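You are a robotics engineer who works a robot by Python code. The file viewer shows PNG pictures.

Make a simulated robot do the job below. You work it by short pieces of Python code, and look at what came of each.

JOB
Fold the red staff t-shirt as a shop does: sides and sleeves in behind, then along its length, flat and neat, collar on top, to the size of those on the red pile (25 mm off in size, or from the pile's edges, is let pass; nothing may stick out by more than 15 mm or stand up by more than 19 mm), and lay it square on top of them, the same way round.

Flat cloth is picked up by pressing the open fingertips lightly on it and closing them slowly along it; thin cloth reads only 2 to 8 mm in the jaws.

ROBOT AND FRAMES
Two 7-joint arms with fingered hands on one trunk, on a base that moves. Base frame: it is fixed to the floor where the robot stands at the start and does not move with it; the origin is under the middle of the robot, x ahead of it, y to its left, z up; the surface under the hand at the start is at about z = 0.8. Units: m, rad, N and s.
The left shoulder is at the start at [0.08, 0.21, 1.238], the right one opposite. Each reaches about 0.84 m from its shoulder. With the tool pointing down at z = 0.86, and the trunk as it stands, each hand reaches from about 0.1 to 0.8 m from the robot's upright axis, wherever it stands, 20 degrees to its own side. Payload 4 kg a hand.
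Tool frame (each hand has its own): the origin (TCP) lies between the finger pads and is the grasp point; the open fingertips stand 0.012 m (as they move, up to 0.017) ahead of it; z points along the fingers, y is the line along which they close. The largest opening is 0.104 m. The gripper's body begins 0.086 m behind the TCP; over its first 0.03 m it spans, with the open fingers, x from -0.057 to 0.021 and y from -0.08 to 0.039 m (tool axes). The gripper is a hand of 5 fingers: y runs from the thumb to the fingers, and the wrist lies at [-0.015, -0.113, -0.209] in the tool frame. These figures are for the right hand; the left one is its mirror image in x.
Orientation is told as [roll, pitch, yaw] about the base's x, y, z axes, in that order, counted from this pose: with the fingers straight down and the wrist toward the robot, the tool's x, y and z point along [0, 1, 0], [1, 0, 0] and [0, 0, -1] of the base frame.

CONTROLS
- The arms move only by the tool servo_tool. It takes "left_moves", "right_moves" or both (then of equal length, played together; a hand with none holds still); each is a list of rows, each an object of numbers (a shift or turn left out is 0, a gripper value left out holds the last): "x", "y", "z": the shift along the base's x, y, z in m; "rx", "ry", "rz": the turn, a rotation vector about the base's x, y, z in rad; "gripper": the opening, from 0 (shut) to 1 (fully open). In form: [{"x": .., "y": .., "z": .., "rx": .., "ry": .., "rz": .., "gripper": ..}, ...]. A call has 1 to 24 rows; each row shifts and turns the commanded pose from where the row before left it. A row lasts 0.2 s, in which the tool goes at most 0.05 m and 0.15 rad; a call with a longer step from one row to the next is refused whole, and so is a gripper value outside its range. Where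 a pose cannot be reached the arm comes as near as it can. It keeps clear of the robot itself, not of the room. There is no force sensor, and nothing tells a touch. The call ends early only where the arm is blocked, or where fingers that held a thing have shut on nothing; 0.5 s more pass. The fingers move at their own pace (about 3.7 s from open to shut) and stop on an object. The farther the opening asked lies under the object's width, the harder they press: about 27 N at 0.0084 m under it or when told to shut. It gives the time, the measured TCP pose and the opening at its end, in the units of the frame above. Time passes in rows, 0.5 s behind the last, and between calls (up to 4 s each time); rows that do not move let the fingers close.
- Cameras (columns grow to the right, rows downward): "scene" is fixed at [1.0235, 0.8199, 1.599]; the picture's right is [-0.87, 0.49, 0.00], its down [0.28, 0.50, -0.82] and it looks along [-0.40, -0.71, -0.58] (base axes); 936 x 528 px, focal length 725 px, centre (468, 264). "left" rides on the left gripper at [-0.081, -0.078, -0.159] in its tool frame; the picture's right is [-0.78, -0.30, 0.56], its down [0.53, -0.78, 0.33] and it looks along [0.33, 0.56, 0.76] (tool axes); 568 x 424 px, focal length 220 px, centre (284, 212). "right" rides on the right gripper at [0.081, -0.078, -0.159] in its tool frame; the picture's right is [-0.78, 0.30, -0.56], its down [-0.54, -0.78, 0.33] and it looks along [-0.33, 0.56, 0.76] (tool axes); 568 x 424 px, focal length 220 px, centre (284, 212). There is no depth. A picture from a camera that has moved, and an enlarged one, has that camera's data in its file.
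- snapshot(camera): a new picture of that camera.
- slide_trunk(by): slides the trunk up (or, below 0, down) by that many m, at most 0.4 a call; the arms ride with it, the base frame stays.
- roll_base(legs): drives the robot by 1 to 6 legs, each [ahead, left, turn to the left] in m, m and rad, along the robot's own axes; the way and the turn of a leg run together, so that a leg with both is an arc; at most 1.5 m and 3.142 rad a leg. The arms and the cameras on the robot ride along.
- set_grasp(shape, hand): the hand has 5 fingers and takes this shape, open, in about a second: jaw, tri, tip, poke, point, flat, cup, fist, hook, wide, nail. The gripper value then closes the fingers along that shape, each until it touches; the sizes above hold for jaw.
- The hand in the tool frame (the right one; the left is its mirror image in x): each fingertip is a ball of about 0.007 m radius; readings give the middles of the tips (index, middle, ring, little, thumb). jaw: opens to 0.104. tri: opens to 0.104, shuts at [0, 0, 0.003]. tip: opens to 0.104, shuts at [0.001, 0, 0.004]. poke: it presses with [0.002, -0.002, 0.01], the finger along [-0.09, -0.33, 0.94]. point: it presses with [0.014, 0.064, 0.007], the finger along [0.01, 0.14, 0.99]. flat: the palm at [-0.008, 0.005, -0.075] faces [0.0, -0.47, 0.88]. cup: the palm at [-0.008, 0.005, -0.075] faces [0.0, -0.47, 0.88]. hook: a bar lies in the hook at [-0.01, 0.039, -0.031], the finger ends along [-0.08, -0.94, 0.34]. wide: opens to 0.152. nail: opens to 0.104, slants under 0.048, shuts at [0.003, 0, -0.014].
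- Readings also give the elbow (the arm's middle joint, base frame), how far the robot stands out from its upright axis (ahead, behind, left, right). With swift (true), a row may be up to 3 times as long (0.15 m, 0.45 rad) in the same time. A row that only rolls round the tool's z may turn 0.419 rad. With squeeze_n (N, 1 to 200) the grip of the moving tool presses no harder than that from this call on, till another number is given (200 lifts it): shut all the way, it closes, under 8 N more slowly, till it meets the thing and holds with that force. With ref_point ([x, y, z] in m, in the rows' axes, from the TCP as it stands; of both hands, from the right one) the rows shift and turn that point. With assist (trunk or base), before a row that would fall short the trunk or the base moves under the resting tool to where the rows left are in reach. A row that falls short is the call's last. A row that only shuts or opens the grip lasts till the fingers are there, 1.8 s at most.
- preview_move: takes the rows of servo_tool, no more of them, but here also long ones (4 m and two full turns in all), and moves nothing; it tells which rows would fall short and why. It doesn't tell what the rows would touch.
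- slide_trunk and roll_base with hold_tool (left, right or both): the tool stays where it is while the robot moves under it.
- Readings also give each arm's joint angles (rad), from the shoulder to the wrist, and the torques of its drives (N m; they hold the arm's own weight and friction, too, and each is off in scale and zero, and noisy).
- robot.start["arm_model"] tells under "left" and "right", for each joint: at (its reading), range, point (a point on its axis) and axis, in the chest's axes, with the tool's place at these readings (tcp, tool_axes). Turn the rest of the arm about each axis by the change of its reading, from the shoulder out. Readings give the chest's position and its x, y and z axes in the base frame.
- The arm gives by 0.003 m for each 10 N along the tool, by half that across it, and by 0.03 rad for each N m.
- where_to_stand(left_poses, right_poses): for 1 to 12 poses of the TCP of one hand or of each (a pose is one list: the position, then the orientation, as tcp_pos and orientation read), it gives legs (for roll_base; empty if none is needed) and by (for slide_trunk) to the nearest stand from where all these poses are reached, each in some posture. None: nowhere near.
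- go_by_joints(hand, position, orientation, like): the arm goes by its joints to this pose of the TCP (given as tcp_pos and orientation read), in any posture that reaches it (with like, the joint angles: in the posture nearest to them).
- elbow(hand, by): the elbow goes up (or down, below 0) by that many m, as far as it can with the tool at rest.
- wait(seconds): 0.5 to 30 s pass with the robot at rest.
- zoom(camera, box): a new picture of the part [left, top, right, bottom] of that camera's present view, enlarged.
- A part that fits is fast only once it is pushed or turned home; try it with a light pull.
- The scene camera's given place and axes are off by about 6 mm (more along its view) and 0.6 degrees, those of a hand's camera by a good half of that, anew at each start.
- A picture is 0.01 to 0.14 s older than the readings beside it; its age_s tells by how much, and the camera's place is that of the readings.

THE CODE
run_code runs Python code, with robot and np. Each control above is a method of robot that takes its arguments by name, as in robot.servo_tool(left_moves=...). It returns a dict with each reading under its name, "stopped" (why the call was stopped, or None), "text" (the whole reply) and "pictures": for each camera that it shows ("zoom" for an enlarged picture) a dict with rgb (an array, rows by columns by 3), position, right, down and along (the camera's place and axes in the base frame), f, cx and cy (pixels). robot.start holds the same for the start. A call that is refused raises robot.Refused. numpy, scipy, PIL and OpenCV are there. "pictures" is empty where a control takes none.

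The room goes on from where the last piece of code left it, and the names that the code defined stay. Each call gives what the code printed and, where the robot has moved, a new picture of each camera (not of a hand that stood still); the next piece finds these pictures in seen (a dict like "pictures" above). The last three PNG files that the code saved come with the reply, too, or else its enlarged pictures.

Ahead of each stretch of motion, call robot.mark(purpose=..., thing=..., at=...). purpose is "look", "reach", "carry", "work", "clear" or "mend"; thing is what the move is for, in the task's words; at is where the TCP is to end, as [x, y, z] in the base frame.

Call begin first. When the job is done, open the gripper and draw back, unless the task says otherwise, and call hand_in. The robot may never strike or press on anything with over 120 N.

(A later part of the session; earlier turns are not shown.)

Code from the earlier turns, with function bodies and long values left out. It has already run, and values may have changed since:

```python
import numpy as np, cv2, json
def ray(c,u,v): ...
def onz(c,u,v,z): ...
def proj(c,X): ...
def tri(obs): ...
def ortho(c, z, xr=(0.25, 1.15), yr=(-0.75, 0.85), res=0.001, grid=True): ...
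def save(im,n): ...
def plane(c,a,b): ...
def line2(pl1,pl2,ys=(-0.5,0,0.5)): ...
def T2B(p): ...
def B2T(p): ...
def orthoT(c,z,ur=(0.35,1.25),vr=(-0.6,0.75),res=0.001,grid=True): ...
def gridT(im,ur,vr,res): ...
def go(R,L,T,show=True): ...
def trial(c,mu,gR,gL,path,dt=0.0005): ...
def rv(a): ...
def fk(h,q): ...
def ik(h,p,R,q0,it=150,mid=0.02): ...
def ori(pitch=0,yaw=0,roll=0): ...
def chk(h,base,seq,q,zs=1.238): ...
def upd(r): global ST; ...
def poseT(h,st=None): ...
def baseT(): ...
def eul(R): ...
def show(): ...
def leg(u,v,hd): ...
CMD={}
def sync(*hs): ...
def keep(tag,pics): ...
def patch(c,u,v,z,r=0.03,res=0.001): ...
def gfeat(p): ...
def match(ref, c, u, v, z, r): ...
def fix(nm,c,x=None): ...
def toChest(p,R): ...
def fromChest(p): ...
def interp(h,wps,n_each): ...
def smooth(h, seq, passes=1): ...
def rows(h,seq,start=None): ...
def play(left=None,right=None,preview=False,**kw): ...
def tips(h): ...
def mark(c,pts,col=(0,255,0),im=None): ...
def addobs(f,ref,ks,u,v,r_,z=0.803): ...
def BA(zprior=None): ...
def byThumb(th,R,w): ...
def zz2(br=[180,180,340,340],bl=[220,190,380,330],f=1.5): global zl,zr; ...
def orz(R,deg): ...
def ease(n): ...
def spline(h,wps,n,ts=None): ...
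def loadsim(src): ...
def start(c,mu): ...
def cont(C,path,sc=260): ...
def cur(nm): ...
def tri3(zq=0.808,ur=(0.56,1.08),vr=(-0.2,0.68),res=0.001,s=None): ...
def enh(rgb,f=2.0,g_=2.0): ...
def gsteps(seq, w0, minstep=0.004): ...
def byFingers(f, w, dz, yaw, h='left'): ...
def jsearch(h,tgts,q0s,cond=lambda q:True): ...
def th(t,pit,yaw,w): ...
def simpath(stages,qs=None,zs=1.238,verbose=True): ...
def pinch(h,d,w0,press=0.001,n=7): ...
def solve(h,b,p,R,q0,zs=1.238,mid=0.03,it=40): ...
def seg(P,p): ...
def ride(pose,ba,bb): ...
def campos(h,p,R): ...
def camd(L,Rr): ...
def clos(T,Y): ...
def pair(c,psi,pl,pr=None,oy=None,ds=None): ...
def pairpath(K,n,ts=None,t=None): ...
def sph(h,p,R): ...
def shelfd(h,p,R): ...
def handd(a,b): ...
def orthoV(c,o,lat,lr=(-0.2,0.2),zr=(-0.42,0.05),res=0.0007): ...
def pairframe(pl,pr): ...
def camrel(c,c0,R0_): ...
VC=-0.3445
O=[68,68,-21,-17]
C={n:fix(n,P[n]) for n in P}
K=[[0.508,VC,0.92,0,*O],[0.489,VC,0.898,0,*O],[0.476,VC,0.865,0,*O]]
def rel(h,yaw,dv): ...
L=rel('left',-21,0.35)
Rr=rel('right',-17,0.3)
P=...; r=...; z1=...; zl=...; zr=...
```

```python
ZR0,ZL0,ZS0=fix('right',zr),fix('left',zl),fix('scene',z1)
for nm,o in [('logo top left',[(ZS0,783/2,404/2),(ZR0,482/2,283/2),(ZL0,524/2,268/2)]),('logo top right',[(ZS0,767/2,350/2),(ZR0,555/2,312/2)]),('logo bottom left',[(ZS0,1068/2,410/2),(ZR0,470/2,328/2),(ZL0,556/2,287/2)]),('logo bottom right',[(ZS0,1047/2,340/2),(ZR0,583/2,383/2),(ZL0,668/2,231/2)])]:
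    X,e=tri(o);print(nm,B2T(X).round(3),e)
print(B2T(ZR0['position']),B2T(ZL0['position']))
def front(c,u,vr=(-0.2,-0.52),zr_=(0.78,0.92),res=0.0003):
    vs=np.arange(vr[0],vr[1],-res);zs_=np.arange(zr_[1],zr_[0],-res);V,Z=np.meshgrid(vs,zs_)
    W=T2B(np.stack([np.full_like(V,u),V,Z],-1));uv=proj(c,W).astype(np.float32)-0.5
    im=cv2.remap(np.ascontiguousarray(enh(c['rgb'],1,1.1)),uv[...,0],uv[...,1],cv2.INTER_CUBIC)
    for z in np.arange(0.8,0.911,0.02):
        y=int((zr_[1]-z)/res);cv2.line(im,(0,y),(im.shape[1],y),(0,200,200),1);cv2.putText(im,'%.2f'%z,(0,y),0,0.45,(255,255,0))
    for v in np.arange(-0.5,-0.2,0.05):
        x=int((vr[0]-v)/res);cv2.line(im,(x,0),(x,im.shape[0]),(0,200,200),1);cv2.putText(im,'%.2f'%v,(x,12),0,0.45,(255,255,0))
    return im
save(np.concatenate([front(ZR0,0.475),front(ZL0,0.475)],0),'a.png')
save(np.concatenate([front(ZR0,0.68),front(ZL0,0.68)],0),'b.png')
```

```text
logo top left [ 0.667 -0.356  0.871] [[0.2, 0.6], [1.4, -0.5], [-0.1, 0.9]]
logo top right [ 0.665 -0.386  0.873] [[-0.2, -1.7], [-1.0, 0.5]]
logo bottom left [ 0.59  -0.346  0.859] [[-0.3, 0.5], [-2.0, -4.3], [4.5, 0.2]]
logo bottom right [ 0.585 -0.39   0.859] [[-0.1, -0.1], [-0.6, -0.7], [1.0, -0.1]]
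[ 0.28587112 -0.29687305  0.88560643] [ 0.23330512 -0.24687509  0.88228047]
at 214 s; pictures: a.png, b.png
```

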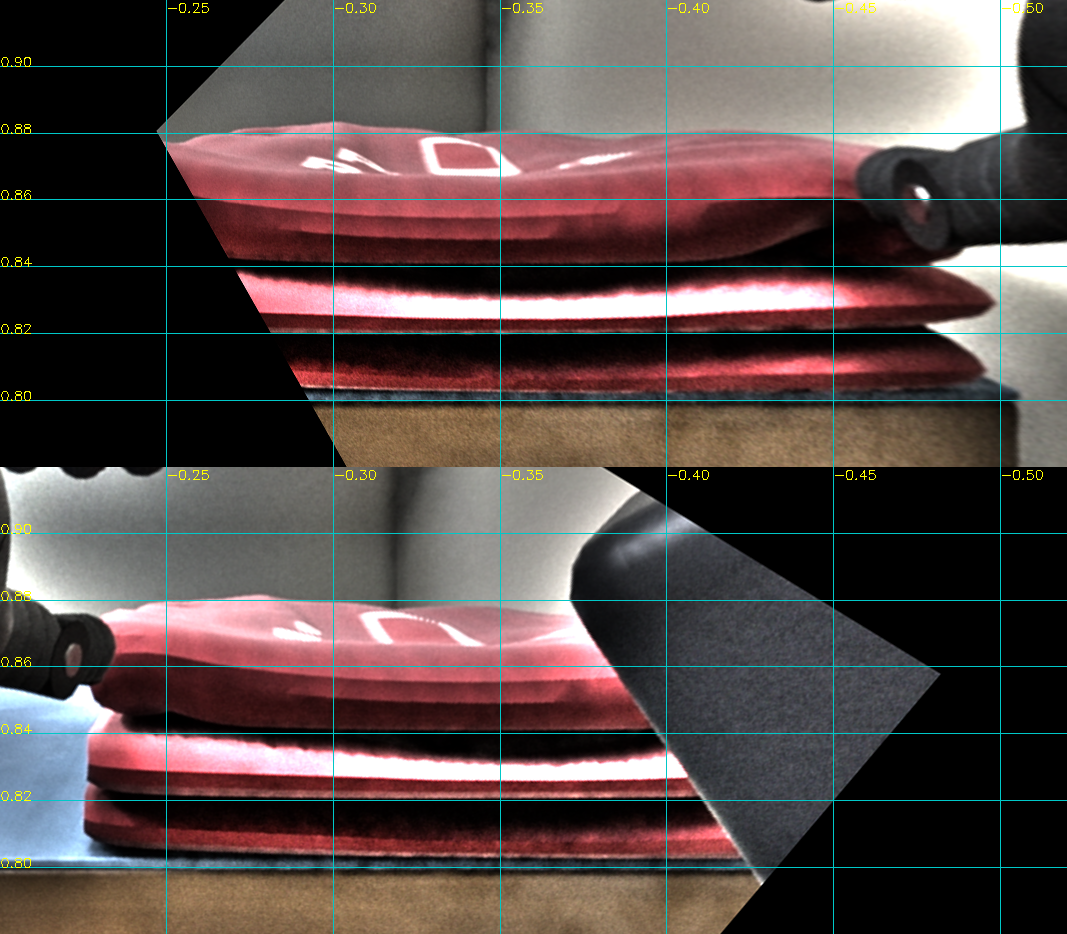

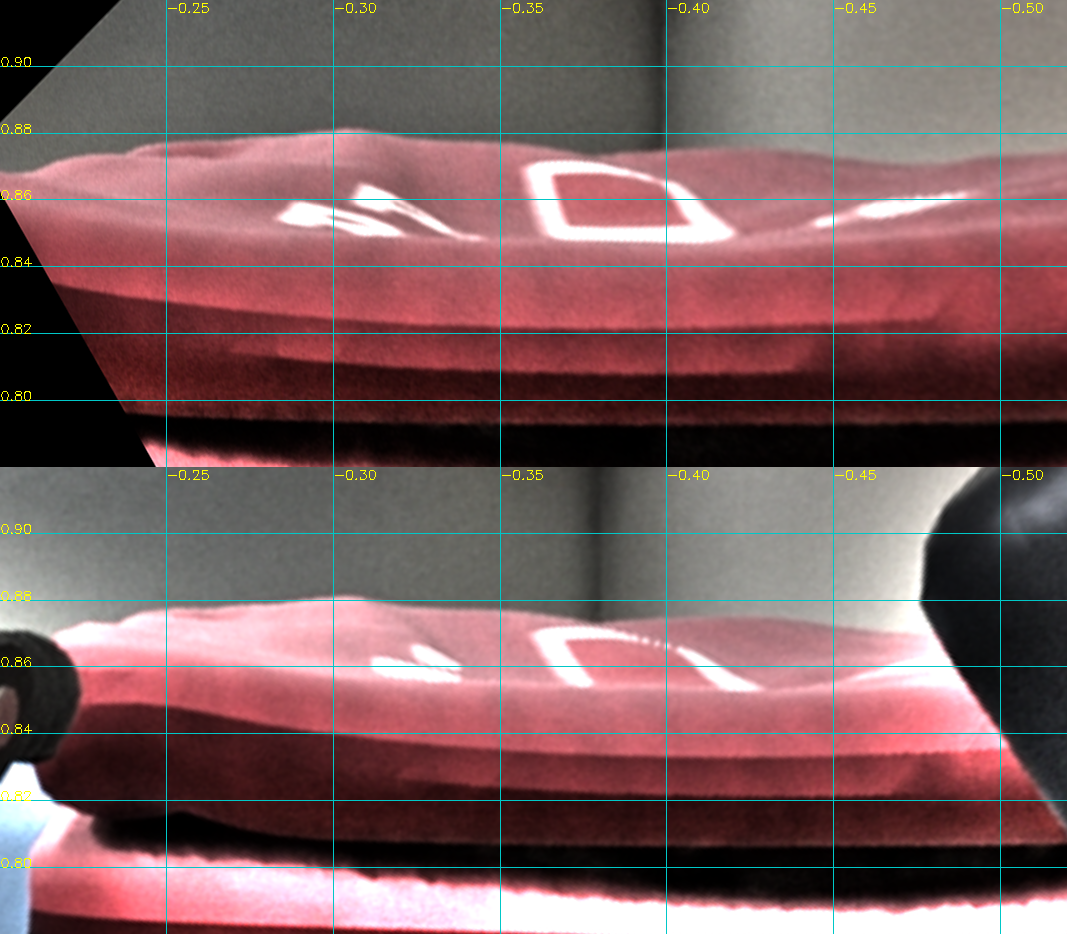

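```python
L=spline('left',[((0.435,-0.21,0.95),ori(55,-21),0.038),((0.52,-0.19,1.02),ori(28,-22),0.038)],16,ts=[1,2.4])
Rr=spline('right',[((0.43,-0.41,0.95),ori(55,-16),0.038),((0.48,-0.415,1.02),ori(28,-14),0.038)],16,ts=[1,2.4])
print(camd(L,Rr).min(),min(handd(a,b) for a,b in zip(L,Rr)),min(min(c[1]-r for c,r in sph('right',p,R)) for p,R,w in Rr))
r=play(L,Rr,preview=True)
b=baseT();q=simpath([(b,L[i][:2],Rr[i][:2]) for i in (7,15)])
```

```text
0.068 0.024129379705269932 -0.4754316409109532
every row is in reach
left fingertips at the last pose, as now bent (base frame): [[0.502, -0.291, 1.028], [0.511, -0.276, 1.028], [0.519, -0.261, 1.032], [0.522, -0.246, 1.043], [0.465, -0.26, 1.004]]
right fingertips at the last pose, as now bent (base frame): [[0.431, -0.492, 1.028], [0.424, -0.508, 1.028], [0.416, -0.522, 1.032], [0.407, -0.534, 1.044], [0.385, -0.479, 1.004]]
l [ 0.44 -0.21  0.96] e 0.000 [ 0.79  0.48 -2.18  1.89 -1.15 -1.42  1.54] elb [0.3  0.18 0.98] wr [ 0.23 -0.11  1.  ] d 0.320
r [ 0.43 -0.41  0.96] e 0.000 [-0.11 -0.36  0.12  1.99  0.48 -0.11 -0.44] elb [-0.08 -0.27  0.96] wr [ 0.2  -0.36  1.  ] d 0.293
   arms apart 0.201
l [ 0.52 -0.19  1.02] e 0.000 [ 0.3   0.37 -0.99  2.05 -0.38 -1.35  0.66] elb [0.27 0.12 0.96] wr [ 0.34 -0.1   1.15] d 0.278
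r [ 0.48 -0.42  1.02] e 0.000 [ 0.15  0.21 -0.15  2.07  0.1  -1.15 -0.05] elb [ 0.08 -0.32  0.94] wr [ 0.28 -0.38  1.15] d 0.273
   arms apart 0.229
at 214 s; pictures: scene
```

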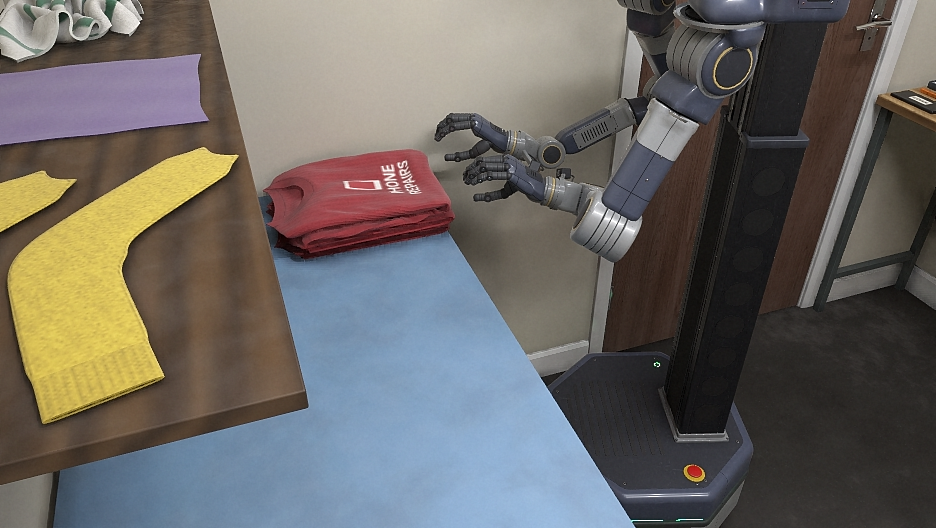

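```python
L=spline('left',[((0.44,-0.222,0.945),ori(53,-21),0.038),((0.55,-0.215,0.99),ori(28,-18),0.038)],15,ts=[1,2.5])
Rr=spline('right',[((0.435,-0.415,0.945),ori(53,-16),0.038),((0.52,-0.42,0.99),ori(28,-12),0.038)],15,ts=[1,2.5])
print(camd(L,Rr).min(),min(handd(a,b) for a,b in zip(L,Rr)),min(min(c[1]-r for c,r in sph('right',p,R)) for p,R,w in Rr))
r=play(L,Rr,preview=True)
if 'fall short' not in r['text']:
    robot.mark(purpose='reach',thing='folded red staff t-shirt: to pat it flat',at=T2B(L[-1][0]).round(3).tolist())
    r=play(L,Rr);show()
    P={n:cur(n) for n in ('left','right','scene')};keep('above',P)
    C={n:fix(n,P[n]) for n in P}
    save(np.concatenate([orthoT(C[n],0.866,(0.42,0.9),(-0.56,-0.16),0.0007) for n in ('left','right','scene')],1),'o.png')
```

```text
0.063 0.019624364353351756 -0.4807256451060906
every row is in reach
left fingertips at the last pose, as now bent (base frame): [[0.528, -0.319, 0.998], [0.536, -0.304, 0.998], [0.543, -0.288, 1.002], [0.546, -0.273, 1.013], [0.49, -0.291, 0.974]]
right fingertips at the last pose, as now bent (base frame): [[0.47, -0.503, 0.999], [0.464, -0.518, 0.999], [0.456, -0.534, 1.002], [0.447, -0.545, 1.014], [0.424, -0.491, 0.975]]
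left err mm [ 2.5  1.4 -0.6] deg 0.3 w 0.0364
right err mm [0.9 0.4 0. ] deg 0.3 w 0.0389
t 216.9 base [  0.031  -0.071 -18.575] chest z 1.2396
left [ 0.5525 -0.2136  0.9894] z-axis [ 0.45  -0.143 -0.881] y-axis [ 0.837 -0.275  0.472] w 0.0364 elb [0.39 0.15 1.03] q [0.447, 0.827, -1.482, 1.841, -0.22, -1.421, 1.218]
right [ 0.5209 -0.4196  0.99  ] z-axis [ 0.457 -0.101 -0.884] y-axis [ 0.865 -0.182  0.468] w 0.0389 elb [ 0.08 -0.34  0.95] q [0.286, 0.276, -0.33, 1.874, 0.136, -1.0, -0.035]
at 217 s; pictures: scene, right, left, o.png
```

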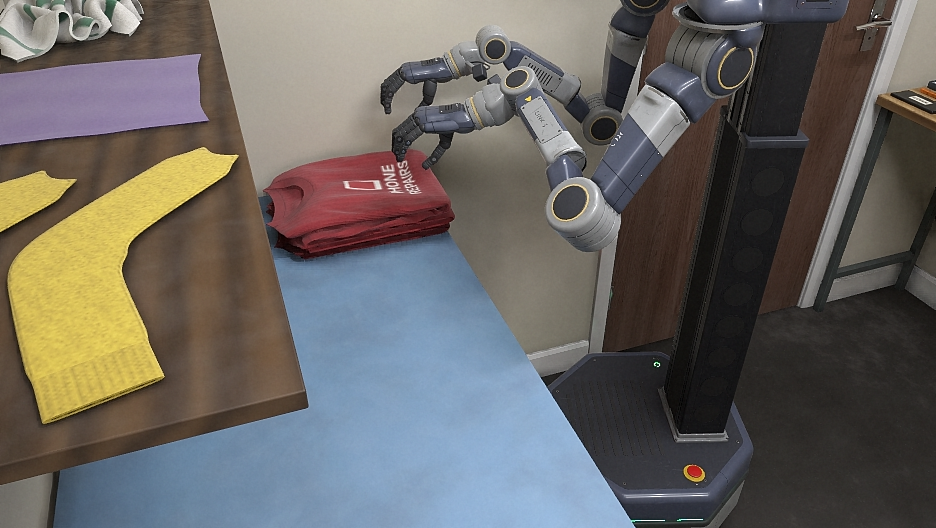

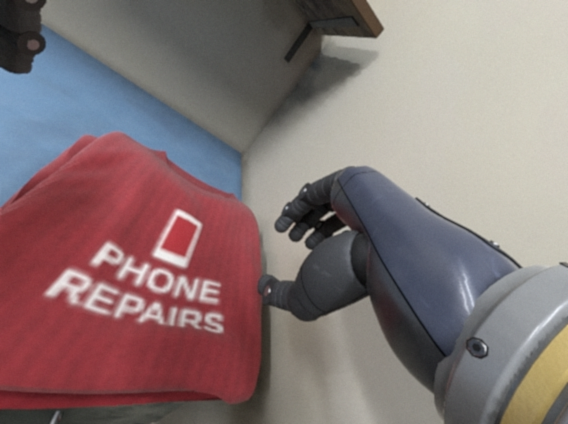

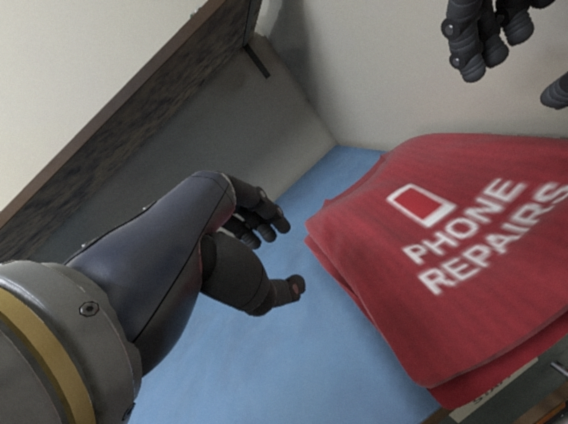

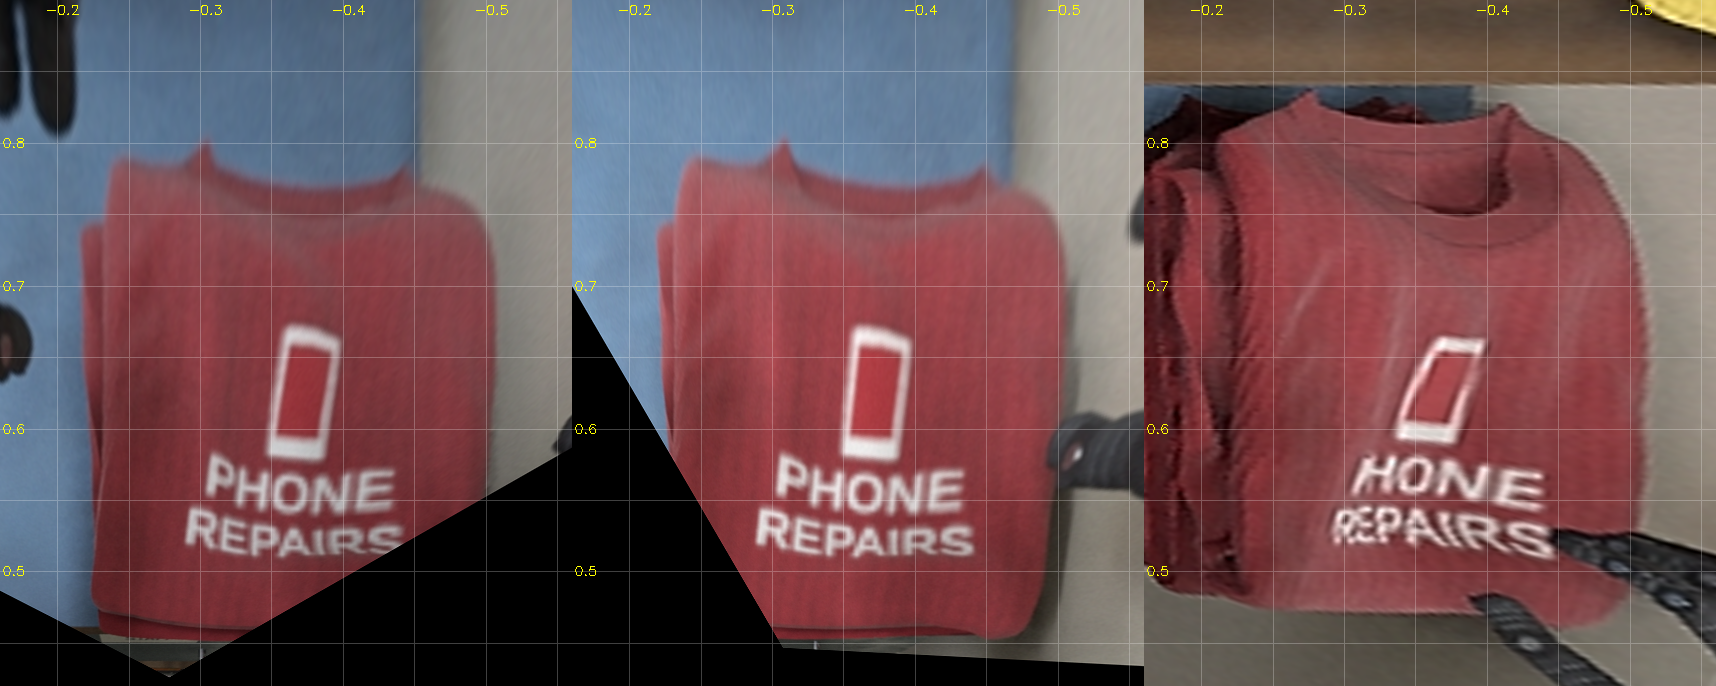

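```python
zl=robot.zoom(camera='left',box=[285,170,445,290])['pictures']['zoom'];zr=robot.zoom(camera='right',box=[0,110,180,245])['pictures']['zoom']
zs=robot.zoom(camera='scene',box=[255,195,365,265])['pictures']['zoom']
save(enh(zl['rgb'],2,1.4),'a.png');save(enh(zr['rgb'],2,1.4),'b.png');save(enh(zs['rgb'],1.6,1.2),'c.png')
ZL1,ZR1,ZS1=fix('left',zl),fix('right',zr),fix('scene',zs)
print([B2T(c['position']).round(3) for c in (ZL1,ZR1,ZS1)])
```

```text
[array([ 0.392, -0.248,  1.091]), array([ 0.404, -0.315,  1.091]), array([0.877, 0.977, 1.602])]
at 217 s; pictures: a.png, b.png, c.png
```

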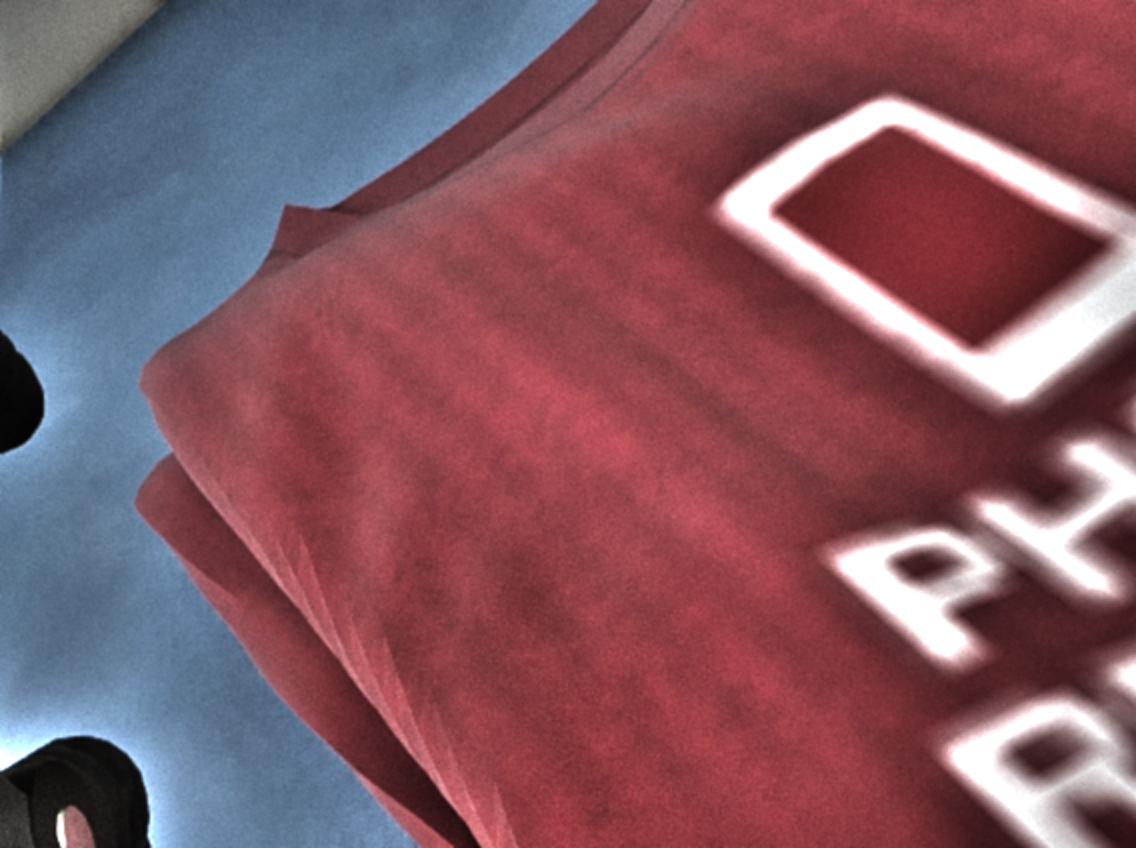

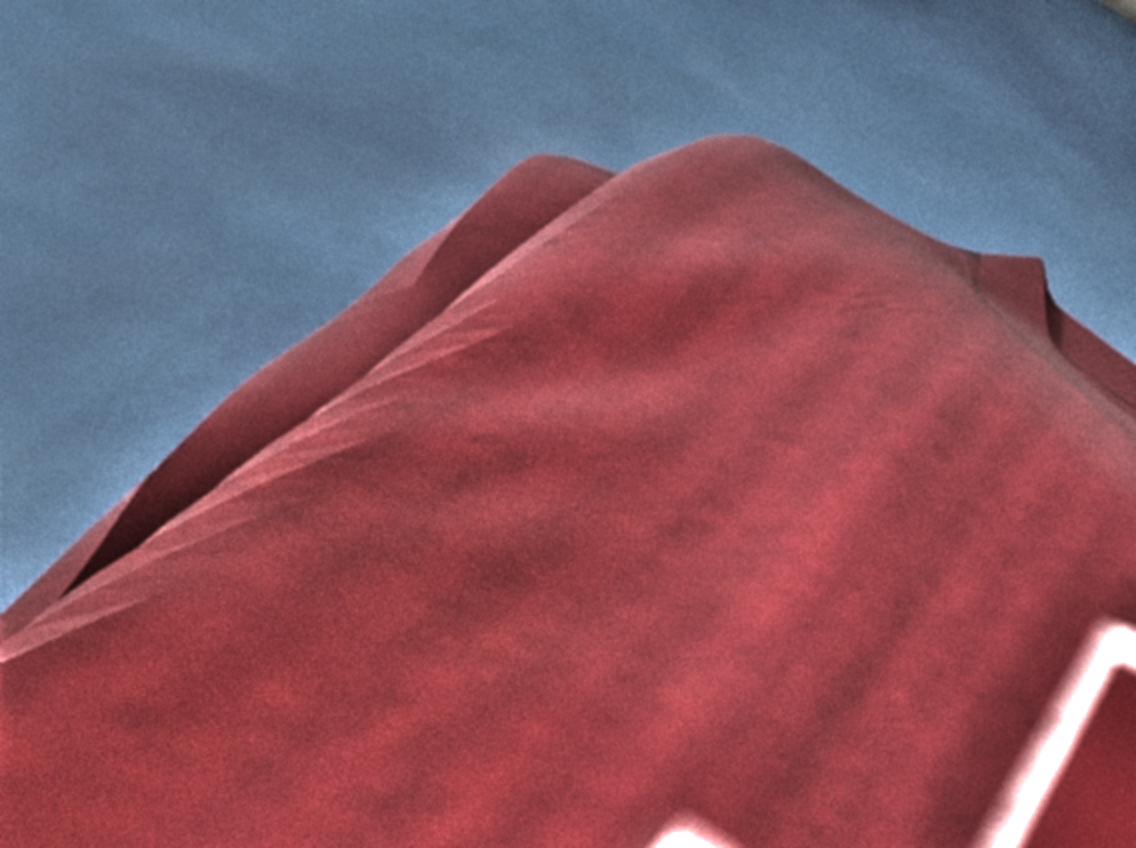

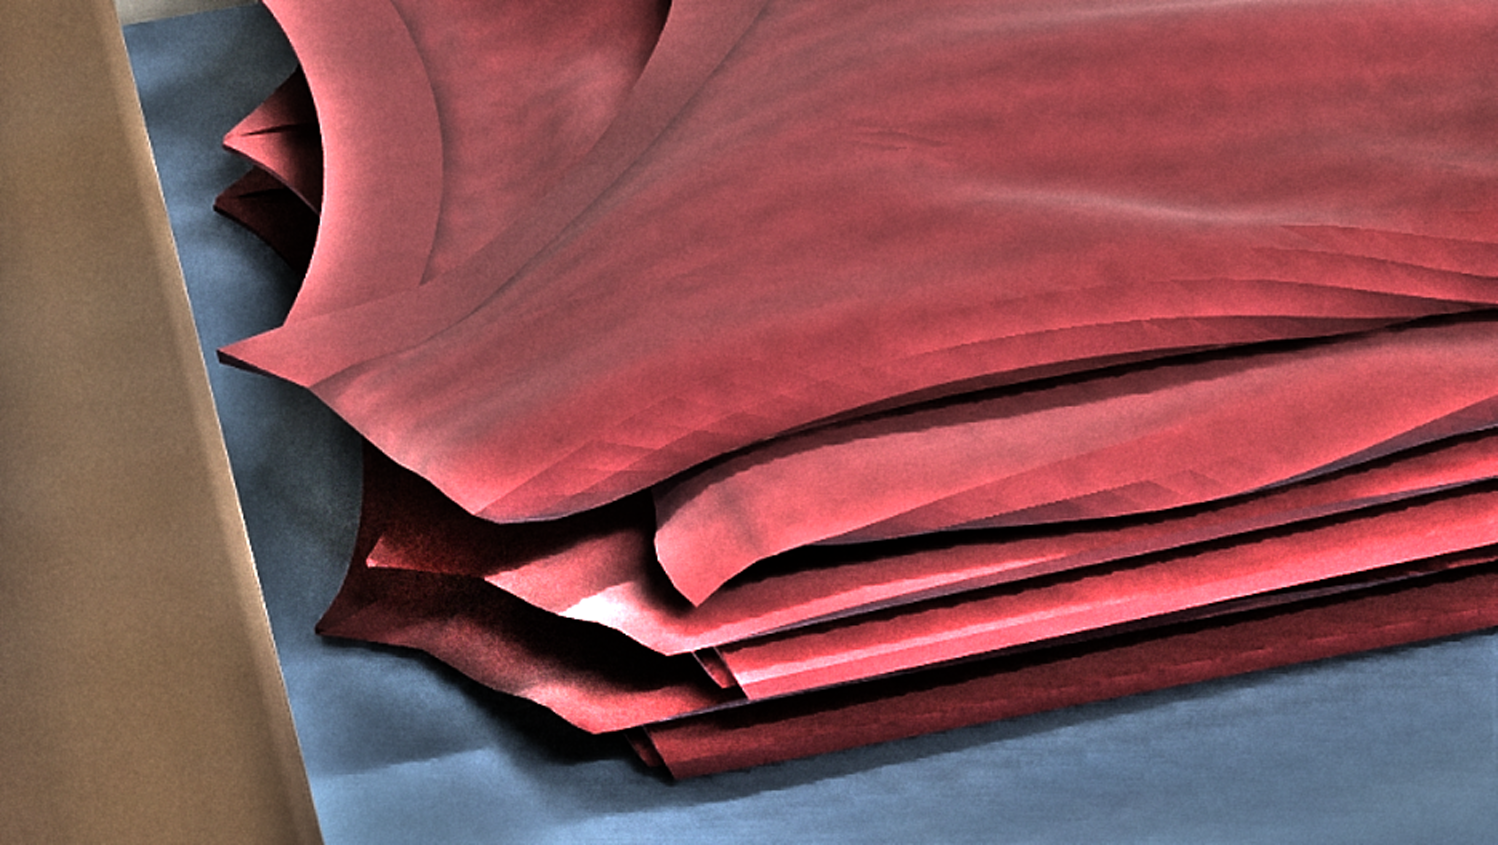

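```python
for nm,o in [('L collar tip',[(ZS1,218/1.6,352/1.6),(ZL1,286/2,206/2),(ZR1,1043/2,258/2)]),('collar seam',[(ZS1,308/1.6,388/1.6),(ZL1,270/2,250/2),(ZR1,980/2,254/2)]),('shoulder',[(ZS1,480/1.6,515/1.6),(ZL1,142/2,378/2),(ZR1,730/2,136/2)]),('hem corner top',[(ZS1,655/1.6,540/1.6),(ZL1,150/2,478/2),(ZR1,565/2,157/2)]),('hem corner',[(ZS1,680/1.6,590/1.6),(ZL1,136/2,502/2),(ZR1,535/2,156/2)])]:
    X,e=tri(o);print(nm,B2T(X).round(3),e)
def row(c,pts,zs_,s):
    for x,y in pts: print((x,y),[B2T(onz(c,x/s,y/s,z))[:2].round(3).tolist() for z in zs_])
print('top edge L');row(ZL1,[(175,452),(230,520),(300,620),(380,730),(465,845)],(0.85,0.86),2)
print('hem edge L');row(ZL1,[(136,502),(185,570),(255,670),(350,770),(415,845)],(0.84,0.85),2)
print('top edge lower silhouette S');row(ZS1,[(530,522),(700,468),(900,405),(1200,345),(1450,312)],(0.85,0.86,0.865),1.6)
print('hem edge lower silhouette S');row(ZS1,[(697,603),(800,548),(1000,535),(1250,495),(1450,435)],(0.835,0.84,0.85),1.6)
# right side
zr2=robot.zoom(camera='right',box=[130,150,330,424])['pictures']['zoom'];save(enh(zr2['rgb'],2,1.3),'a.png')
save(orthoT(fix('right',zr2),0.858,(0.42,0.9),(-0.56,-0.36),0.0005),'b.png')
```

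```text
L collar tip [ 0.837 -0.309  0.847] [[-0.3, -0.7], [-0.6, 0.1], [0.1, 0.8]]
collar seam [ 0.825 -0.295  0.846] [[0.1, -0.1], [-0.2, 0.5], [0.6, 0.0]]
shoulder [ 0.805 -0.236  0.853] [[-1.5, -3.4], [-1.5, 3.2], [3.4, 1.6]]
hem corner top [ 0.776 -0.219  0.847] [[18.4, 15.7], [-5.4, -0.6], [15.7, 1.0]]
hem corner [ 0.775 -0.212  0.843] [[12.3, 10.4], [-2.9, -0.2], [10.5, -0.3]]
top edge L
(175, 452) [[0.769, -0.232], [0.753, -0.232]]
(230, 520) [[0.727, -0.232], [0.713, -0.233]]
(300, 620) [[0.68, -0.23], [0.668, -0.231]]
(380, 730) [[0.638, -0.229], [0.627, -0.23]]
(465, 845) [[0.602, -0.228], [0.593, -0.229]]
hem edge L
(136, 502) [[0.778, -0.213], [0.763, -0.214]]
(185, 570) [[0.737, -0.213], [0.724, -0.215]]
(255, 670) [[0.689, -0.213], [0.677, -0.214]]
(350, 770) [[0.645, -0.217], [0.635, -0.219]]
(415, 845) [[0.618, -0.219], [0.609, -0.22]]
top edge lower silhouette S
(530, 522) [[0.797, -0.235], [0.798, -0.219], [0.799, -0.211]]
(700, 468) [[0.769, -0.242], [0.771, -0.226], [0.771, -0.218]]
(900, 405) [[0.736, -0.25], [0.738, -0.234], [0.738, -0.226]]
(1200, 345) [[0.686, -0.252], [0.689, -0.236], [0.69, -0.227]]
(1450, 312) [[0.645, -0.248], [0.648, -0.232], [0.65, -0.224]]
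hem edge lower silhouette S
(697, 603) [[0.774, -0.226], [0.775, -0.219], [0.776, -0.203]]
(800, 548) [[0.756, -0.237], [0.757, -0.229], [0.758, -0.213]]
(1000, 535) [[0.725, -0.23], [0.726, -0.222], [0.728, -0.206]]
(1250, 495) [[0.684, -0.228], [0.686, -0.22], [0.688, -0.204]]
(1450, 435) [[0.65, -0.235], [0.651, -0.227], [0.654, -0.211]]
at 217 s; pictures: a.png, b.png
```

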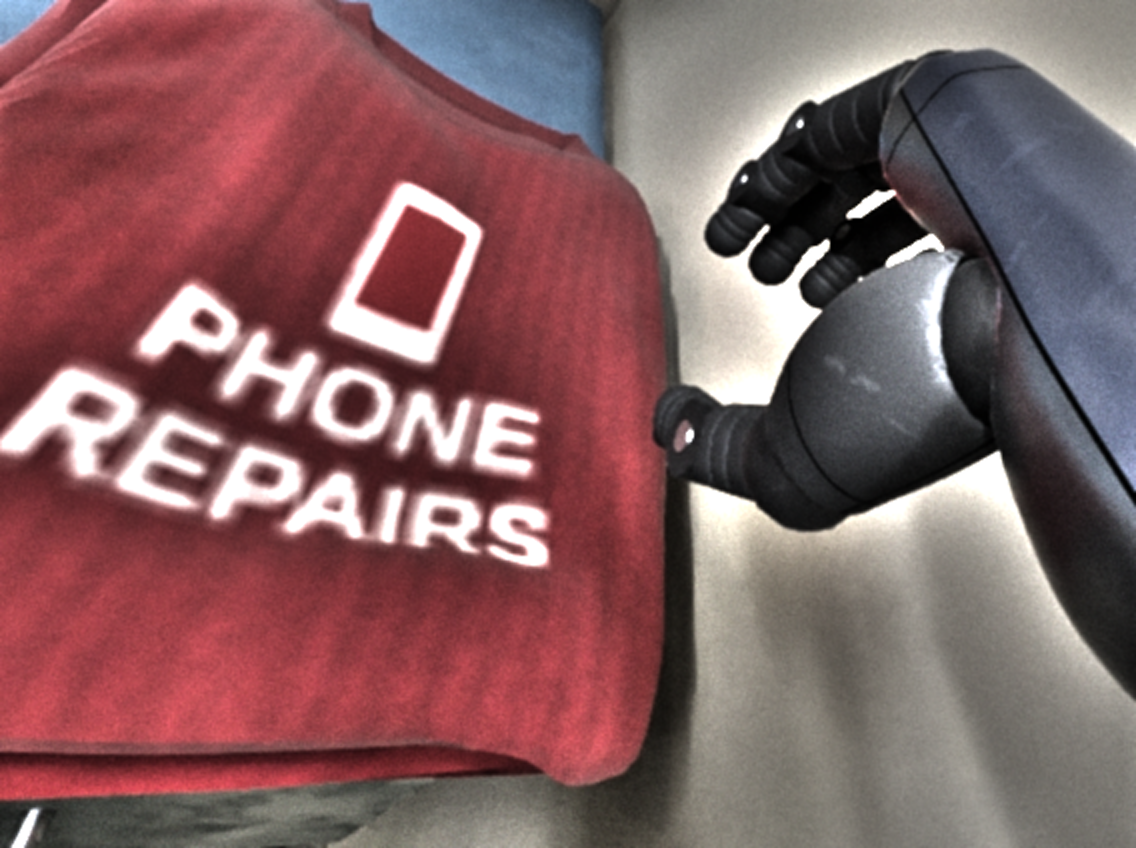

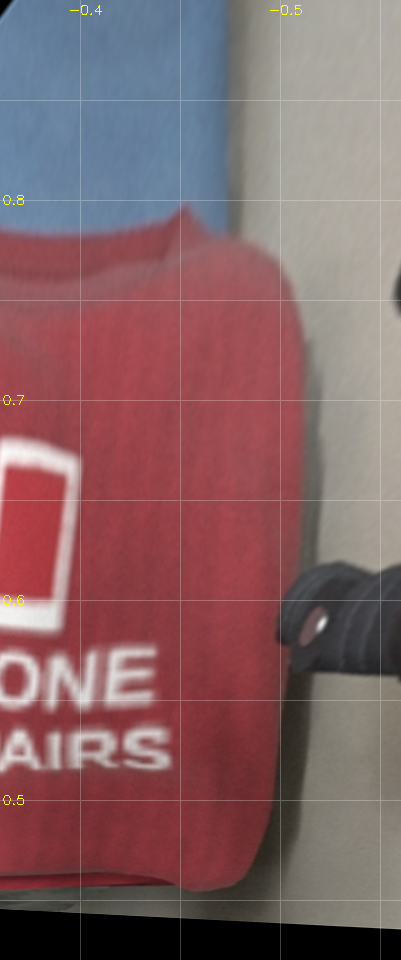

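```python
PT,YW=55,-50
pre=th((0.742,-0.196,0.862),PT,YW,0.038);print(pre[0])
L=spline('left',[((0.66,-0.185,0.945),ori(42,-35),0.038),pre],16,ts=[1,1.9])
print(min(handd(a,(*CMD['right'],0)) for a in L))
r=play(L,None,preview=True)
if 'fall short' not in r['text']:
    robot.mark(purpose='reach',thing='red staff t-shirt: left edge of its top half, to even it',at=T2B(pre[0]).round(3).tolist())
    r=play(L,None);show();print(tips('left').round(4))
    zl=robot.zoom(camera='left',box=[230,170,430,320])['pictures']['zoom'];save(enh(zl['rgb'],2,1.3),'a.png')
    zs=robot.zoom(camera='scene',box=[255,185,385,270])['pictures']['zoom'];save(enh(zs['rgb'],1.4,1.2),'c.png')
```

```text
[ 0.74969034 -0.20516499  0.88536283]
0.02769336251407639
every row is in reach
left fingertips at the last pose, as now bent (base frame): [[0.712, -0.344, 0.904], [0.726, -0.335, 0.904], [0.74, -0.324, 0.907], [0.748, -0.309, 0.915], [0.702, -0.314, 0.861]]
left err mm [ 1.2  1.5 -0.6] deg 0.2 w 0.0364
t 220.7 base [  0.031  -0.071 -18.575] chest z 1.2397
left [ 0.7509 -0.2037  0.8848] z-axis [ 0.525 -0.627 -0.576] y-axis [ 0.373 -0.439  0.817] w 0.0364 elb [0.34 0.11 0.99] q [0.274, 0.661, -0.562, 0.641, -0.611, 0.59, 0.894]
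right [ 0.5204 -0.4192  0.9906] z-axis [ 0.459 -0.102 -0.883] y-axis [ 0.864 -0.182  0.47 ] w 0.0389 elb [ 0.08 -0.34  0.95] q [0.286, 0.274, -0.328, 1.878, 0.136, -1.0, -0.035]
[[ 0.7574 -0.2211  0.9051]
 [ 0.7708 -0.2101  0.9033]
 [ 0.7825 -0.1977  0.9068]
 [ 0.7876 -0.1811  0.9147]
 [ 0.7427 -0.1934  0.8622]]
at 221 s; pictures: scene, left, a.png, c.png
```

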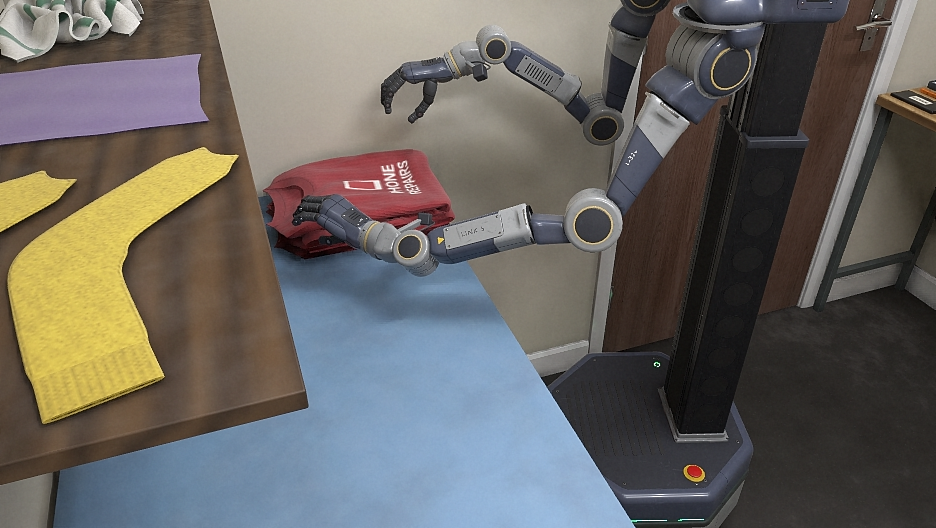

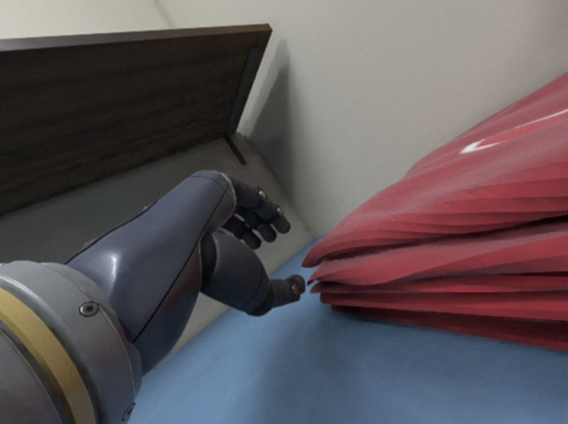

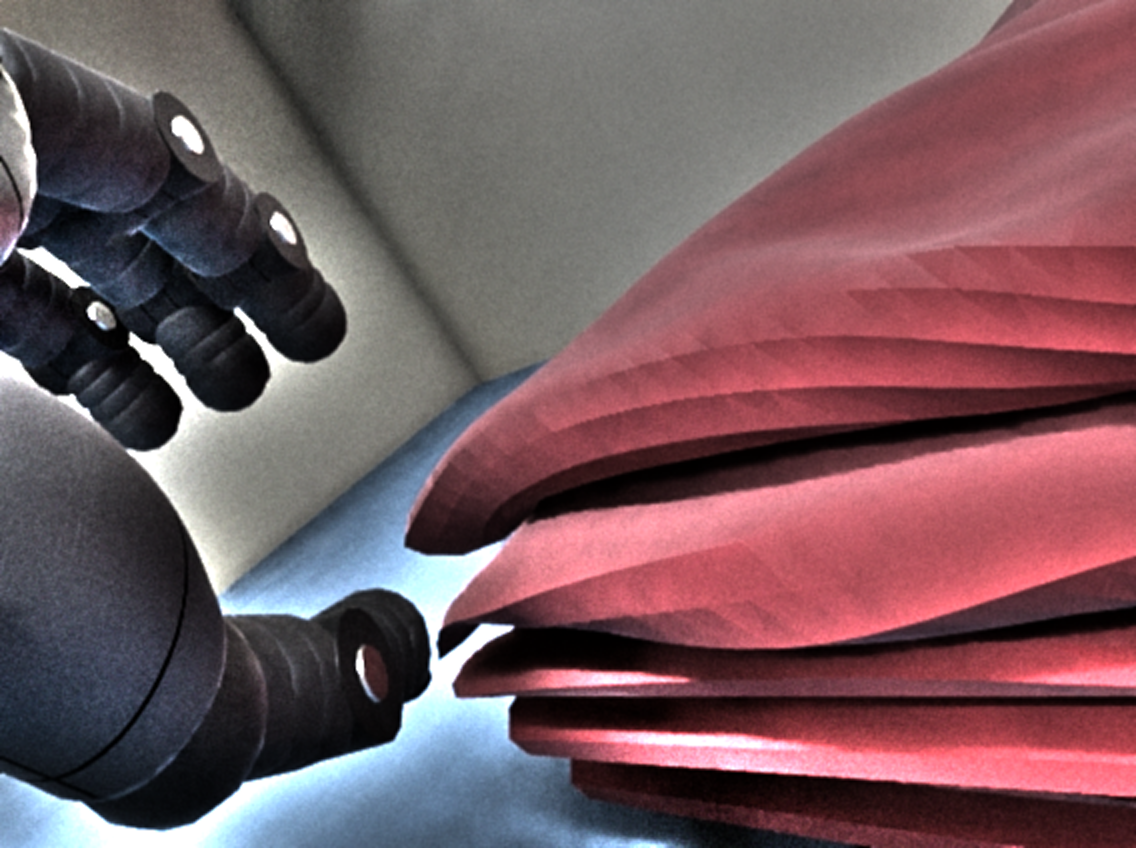

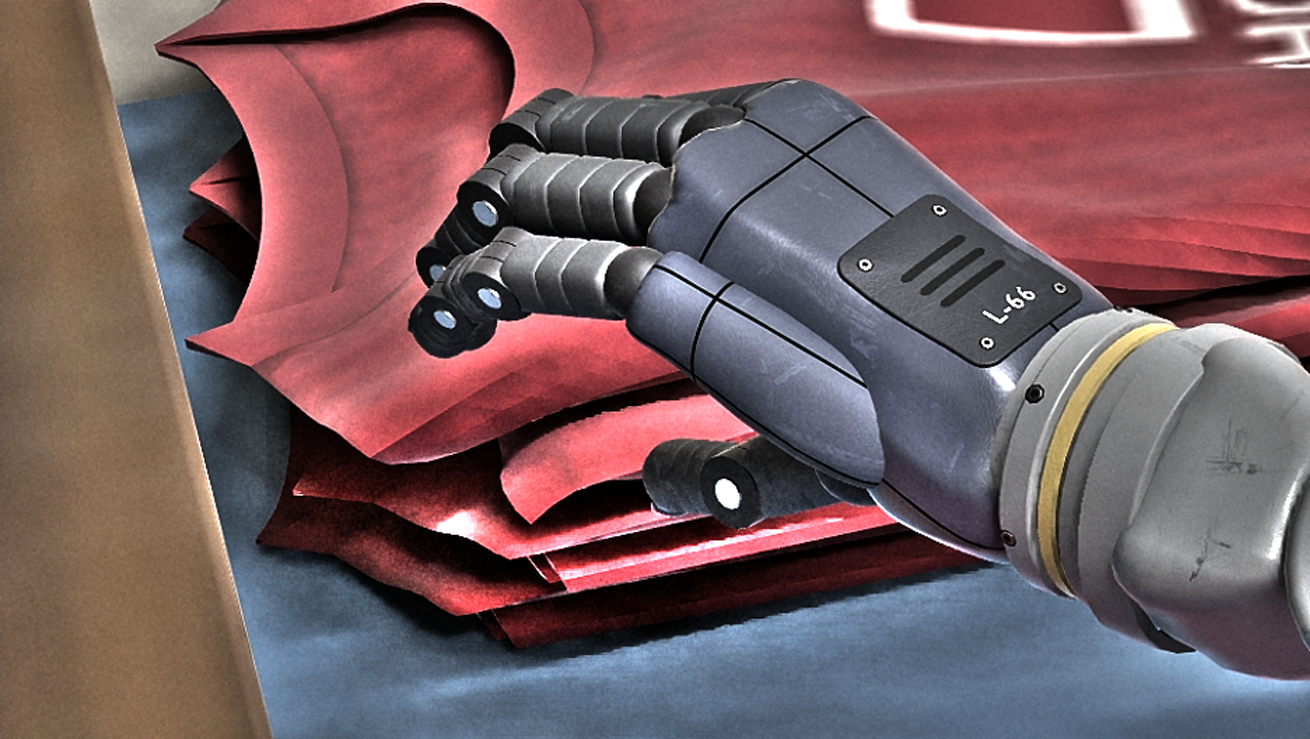

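```python
def side(c,v,ur=(0.84,0.60),zr_=(0.80,0.90),res=0.0002):
    us=np.arange(ur[0],ur[1],-res);zs_=np.arange(zr_[1],zr_[0],-res);U,Z=np.meshgrid(us,zs_)
    W=T2B(np.stack([U,np.full_like(U,v),Z],-1));uv=proj(c,W).astype(np.float32)-0.5
    im=cv2.remap(np.ascontiguousarray(enh(c['rgb'],1,1.2)),uv[...,0],uv[...,1],cv2.INTER_CUBIC)
    for z in np.arange(0.81,0.90,0.01):
        y=int((zr_[1]-z)/res);cv2.line(im,(0,y),(im.shape[1],y),(0,160,160),1);cv2.putText(im,'%.2f'%z,(0,y),0,0.45,(255,255,0))
    for u in np.arange(0.44,0.85,0.02):
        x=int((ur[0]-u)/res);cv2.line(im,(x,0),(x,im.shape[0]),(0,160,160),1);cv2.putText(im,'%.2f'%u,(x,12),0,0.45,(255,255,0))
    return im
ZL2=fix('left',zl);print(B2T(ZL2['position']))
save(np.concatenate([side(ZL2,-0.234),side(ZL2,-0.214)],0),'a.png')
LS=fix('left',cur('left'));save(side(LS,-0.232,(0.84,0.46),res=0.0003),'b.png')
```

```text
[ 0.57682141 -0.12422542  0.91269667]
at 221 s; pictures: a.png, b.png
```

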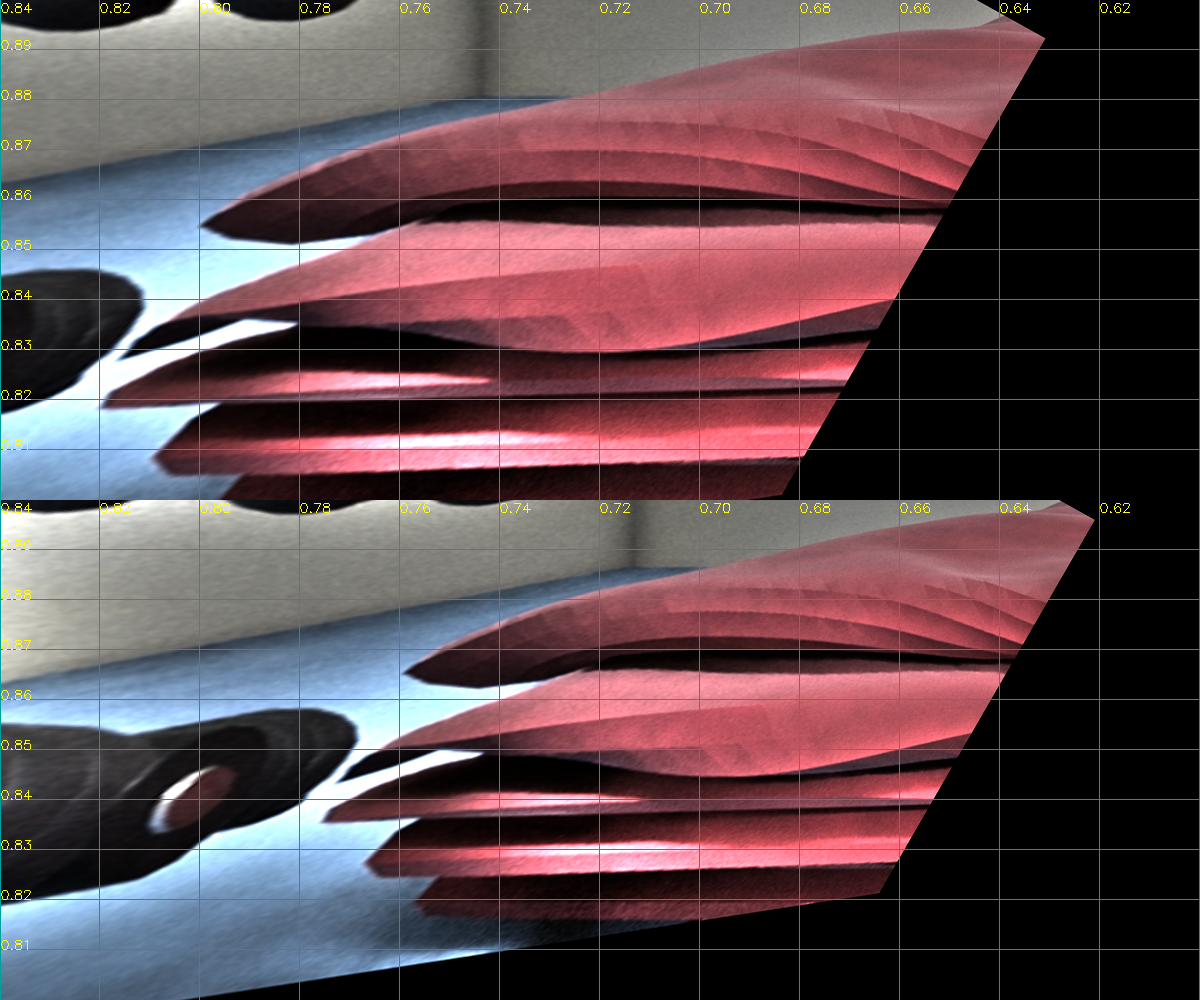

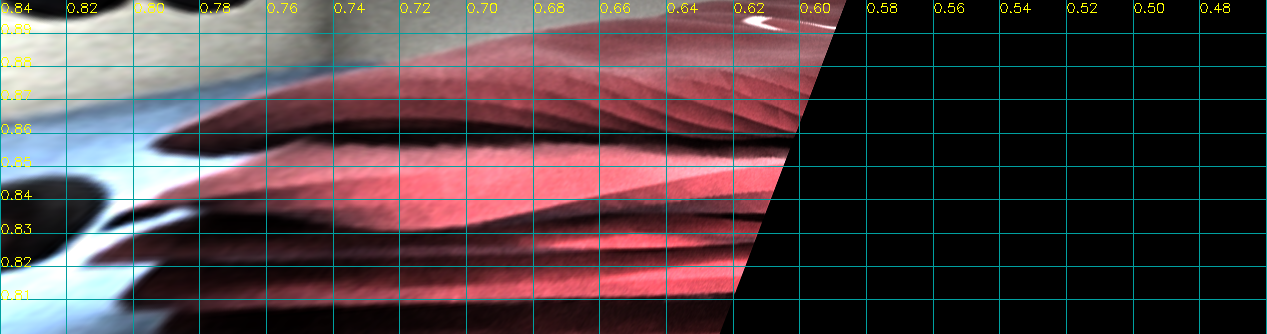

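```python
W=0.038
pts=[(0.740,-0.204,0.864),(0.738,-0.213,0.862),(0.737,-0.220,0.858),(0.736,-0.227,0.8555),(0.736,-0.234,0.855),(0.736,-0.240,0.8555),(0.736,-0.245,0.8565),(0.736,-0.247,0.858)]
L=[th(p,PT,YW,W) for p in pts]
r=play(L,None,preview=True)
if 'fall short' not in r['text']:
    r=play(L,None);print(tips('left').round(4))
    zl=robot.zoom(camera='left',box=[230,170,430,320])['pictures']['zoom'];save(enh(zl['rgb'],2,1.3),'a.png')
    zr=robot.zoom(camera='right',box=[0,80,220,245])['pictures']['zoom'];save(enh(zr['rgb'],1.6,1.3),'b.png')
```

```text
every row is in reach
left fingertips at the last pose, as now bent (base frame): [[0.697, -0.393, 0.9], [0.712, -0.385, 0.9], [0.725, -0.374, 0.903], [0.734, -0.358, 0.911], [0.688, -0.363, 0.857]]
left err mm [ 2.1  1.2 -0.3] deg 0.2 w 0.0377
[[ 0.7522 -0.2724  0.9015]
 [ 0.7656 -0.2614  0.8998]
 [ 0.7773 -0.2489  0.9032]
 [ 0.7823 -0.2323  0.9112]
 [ 0.7376 -0.2447  0.8576]]
at 224 s; pictures: scene, left, a.png, b.png
```

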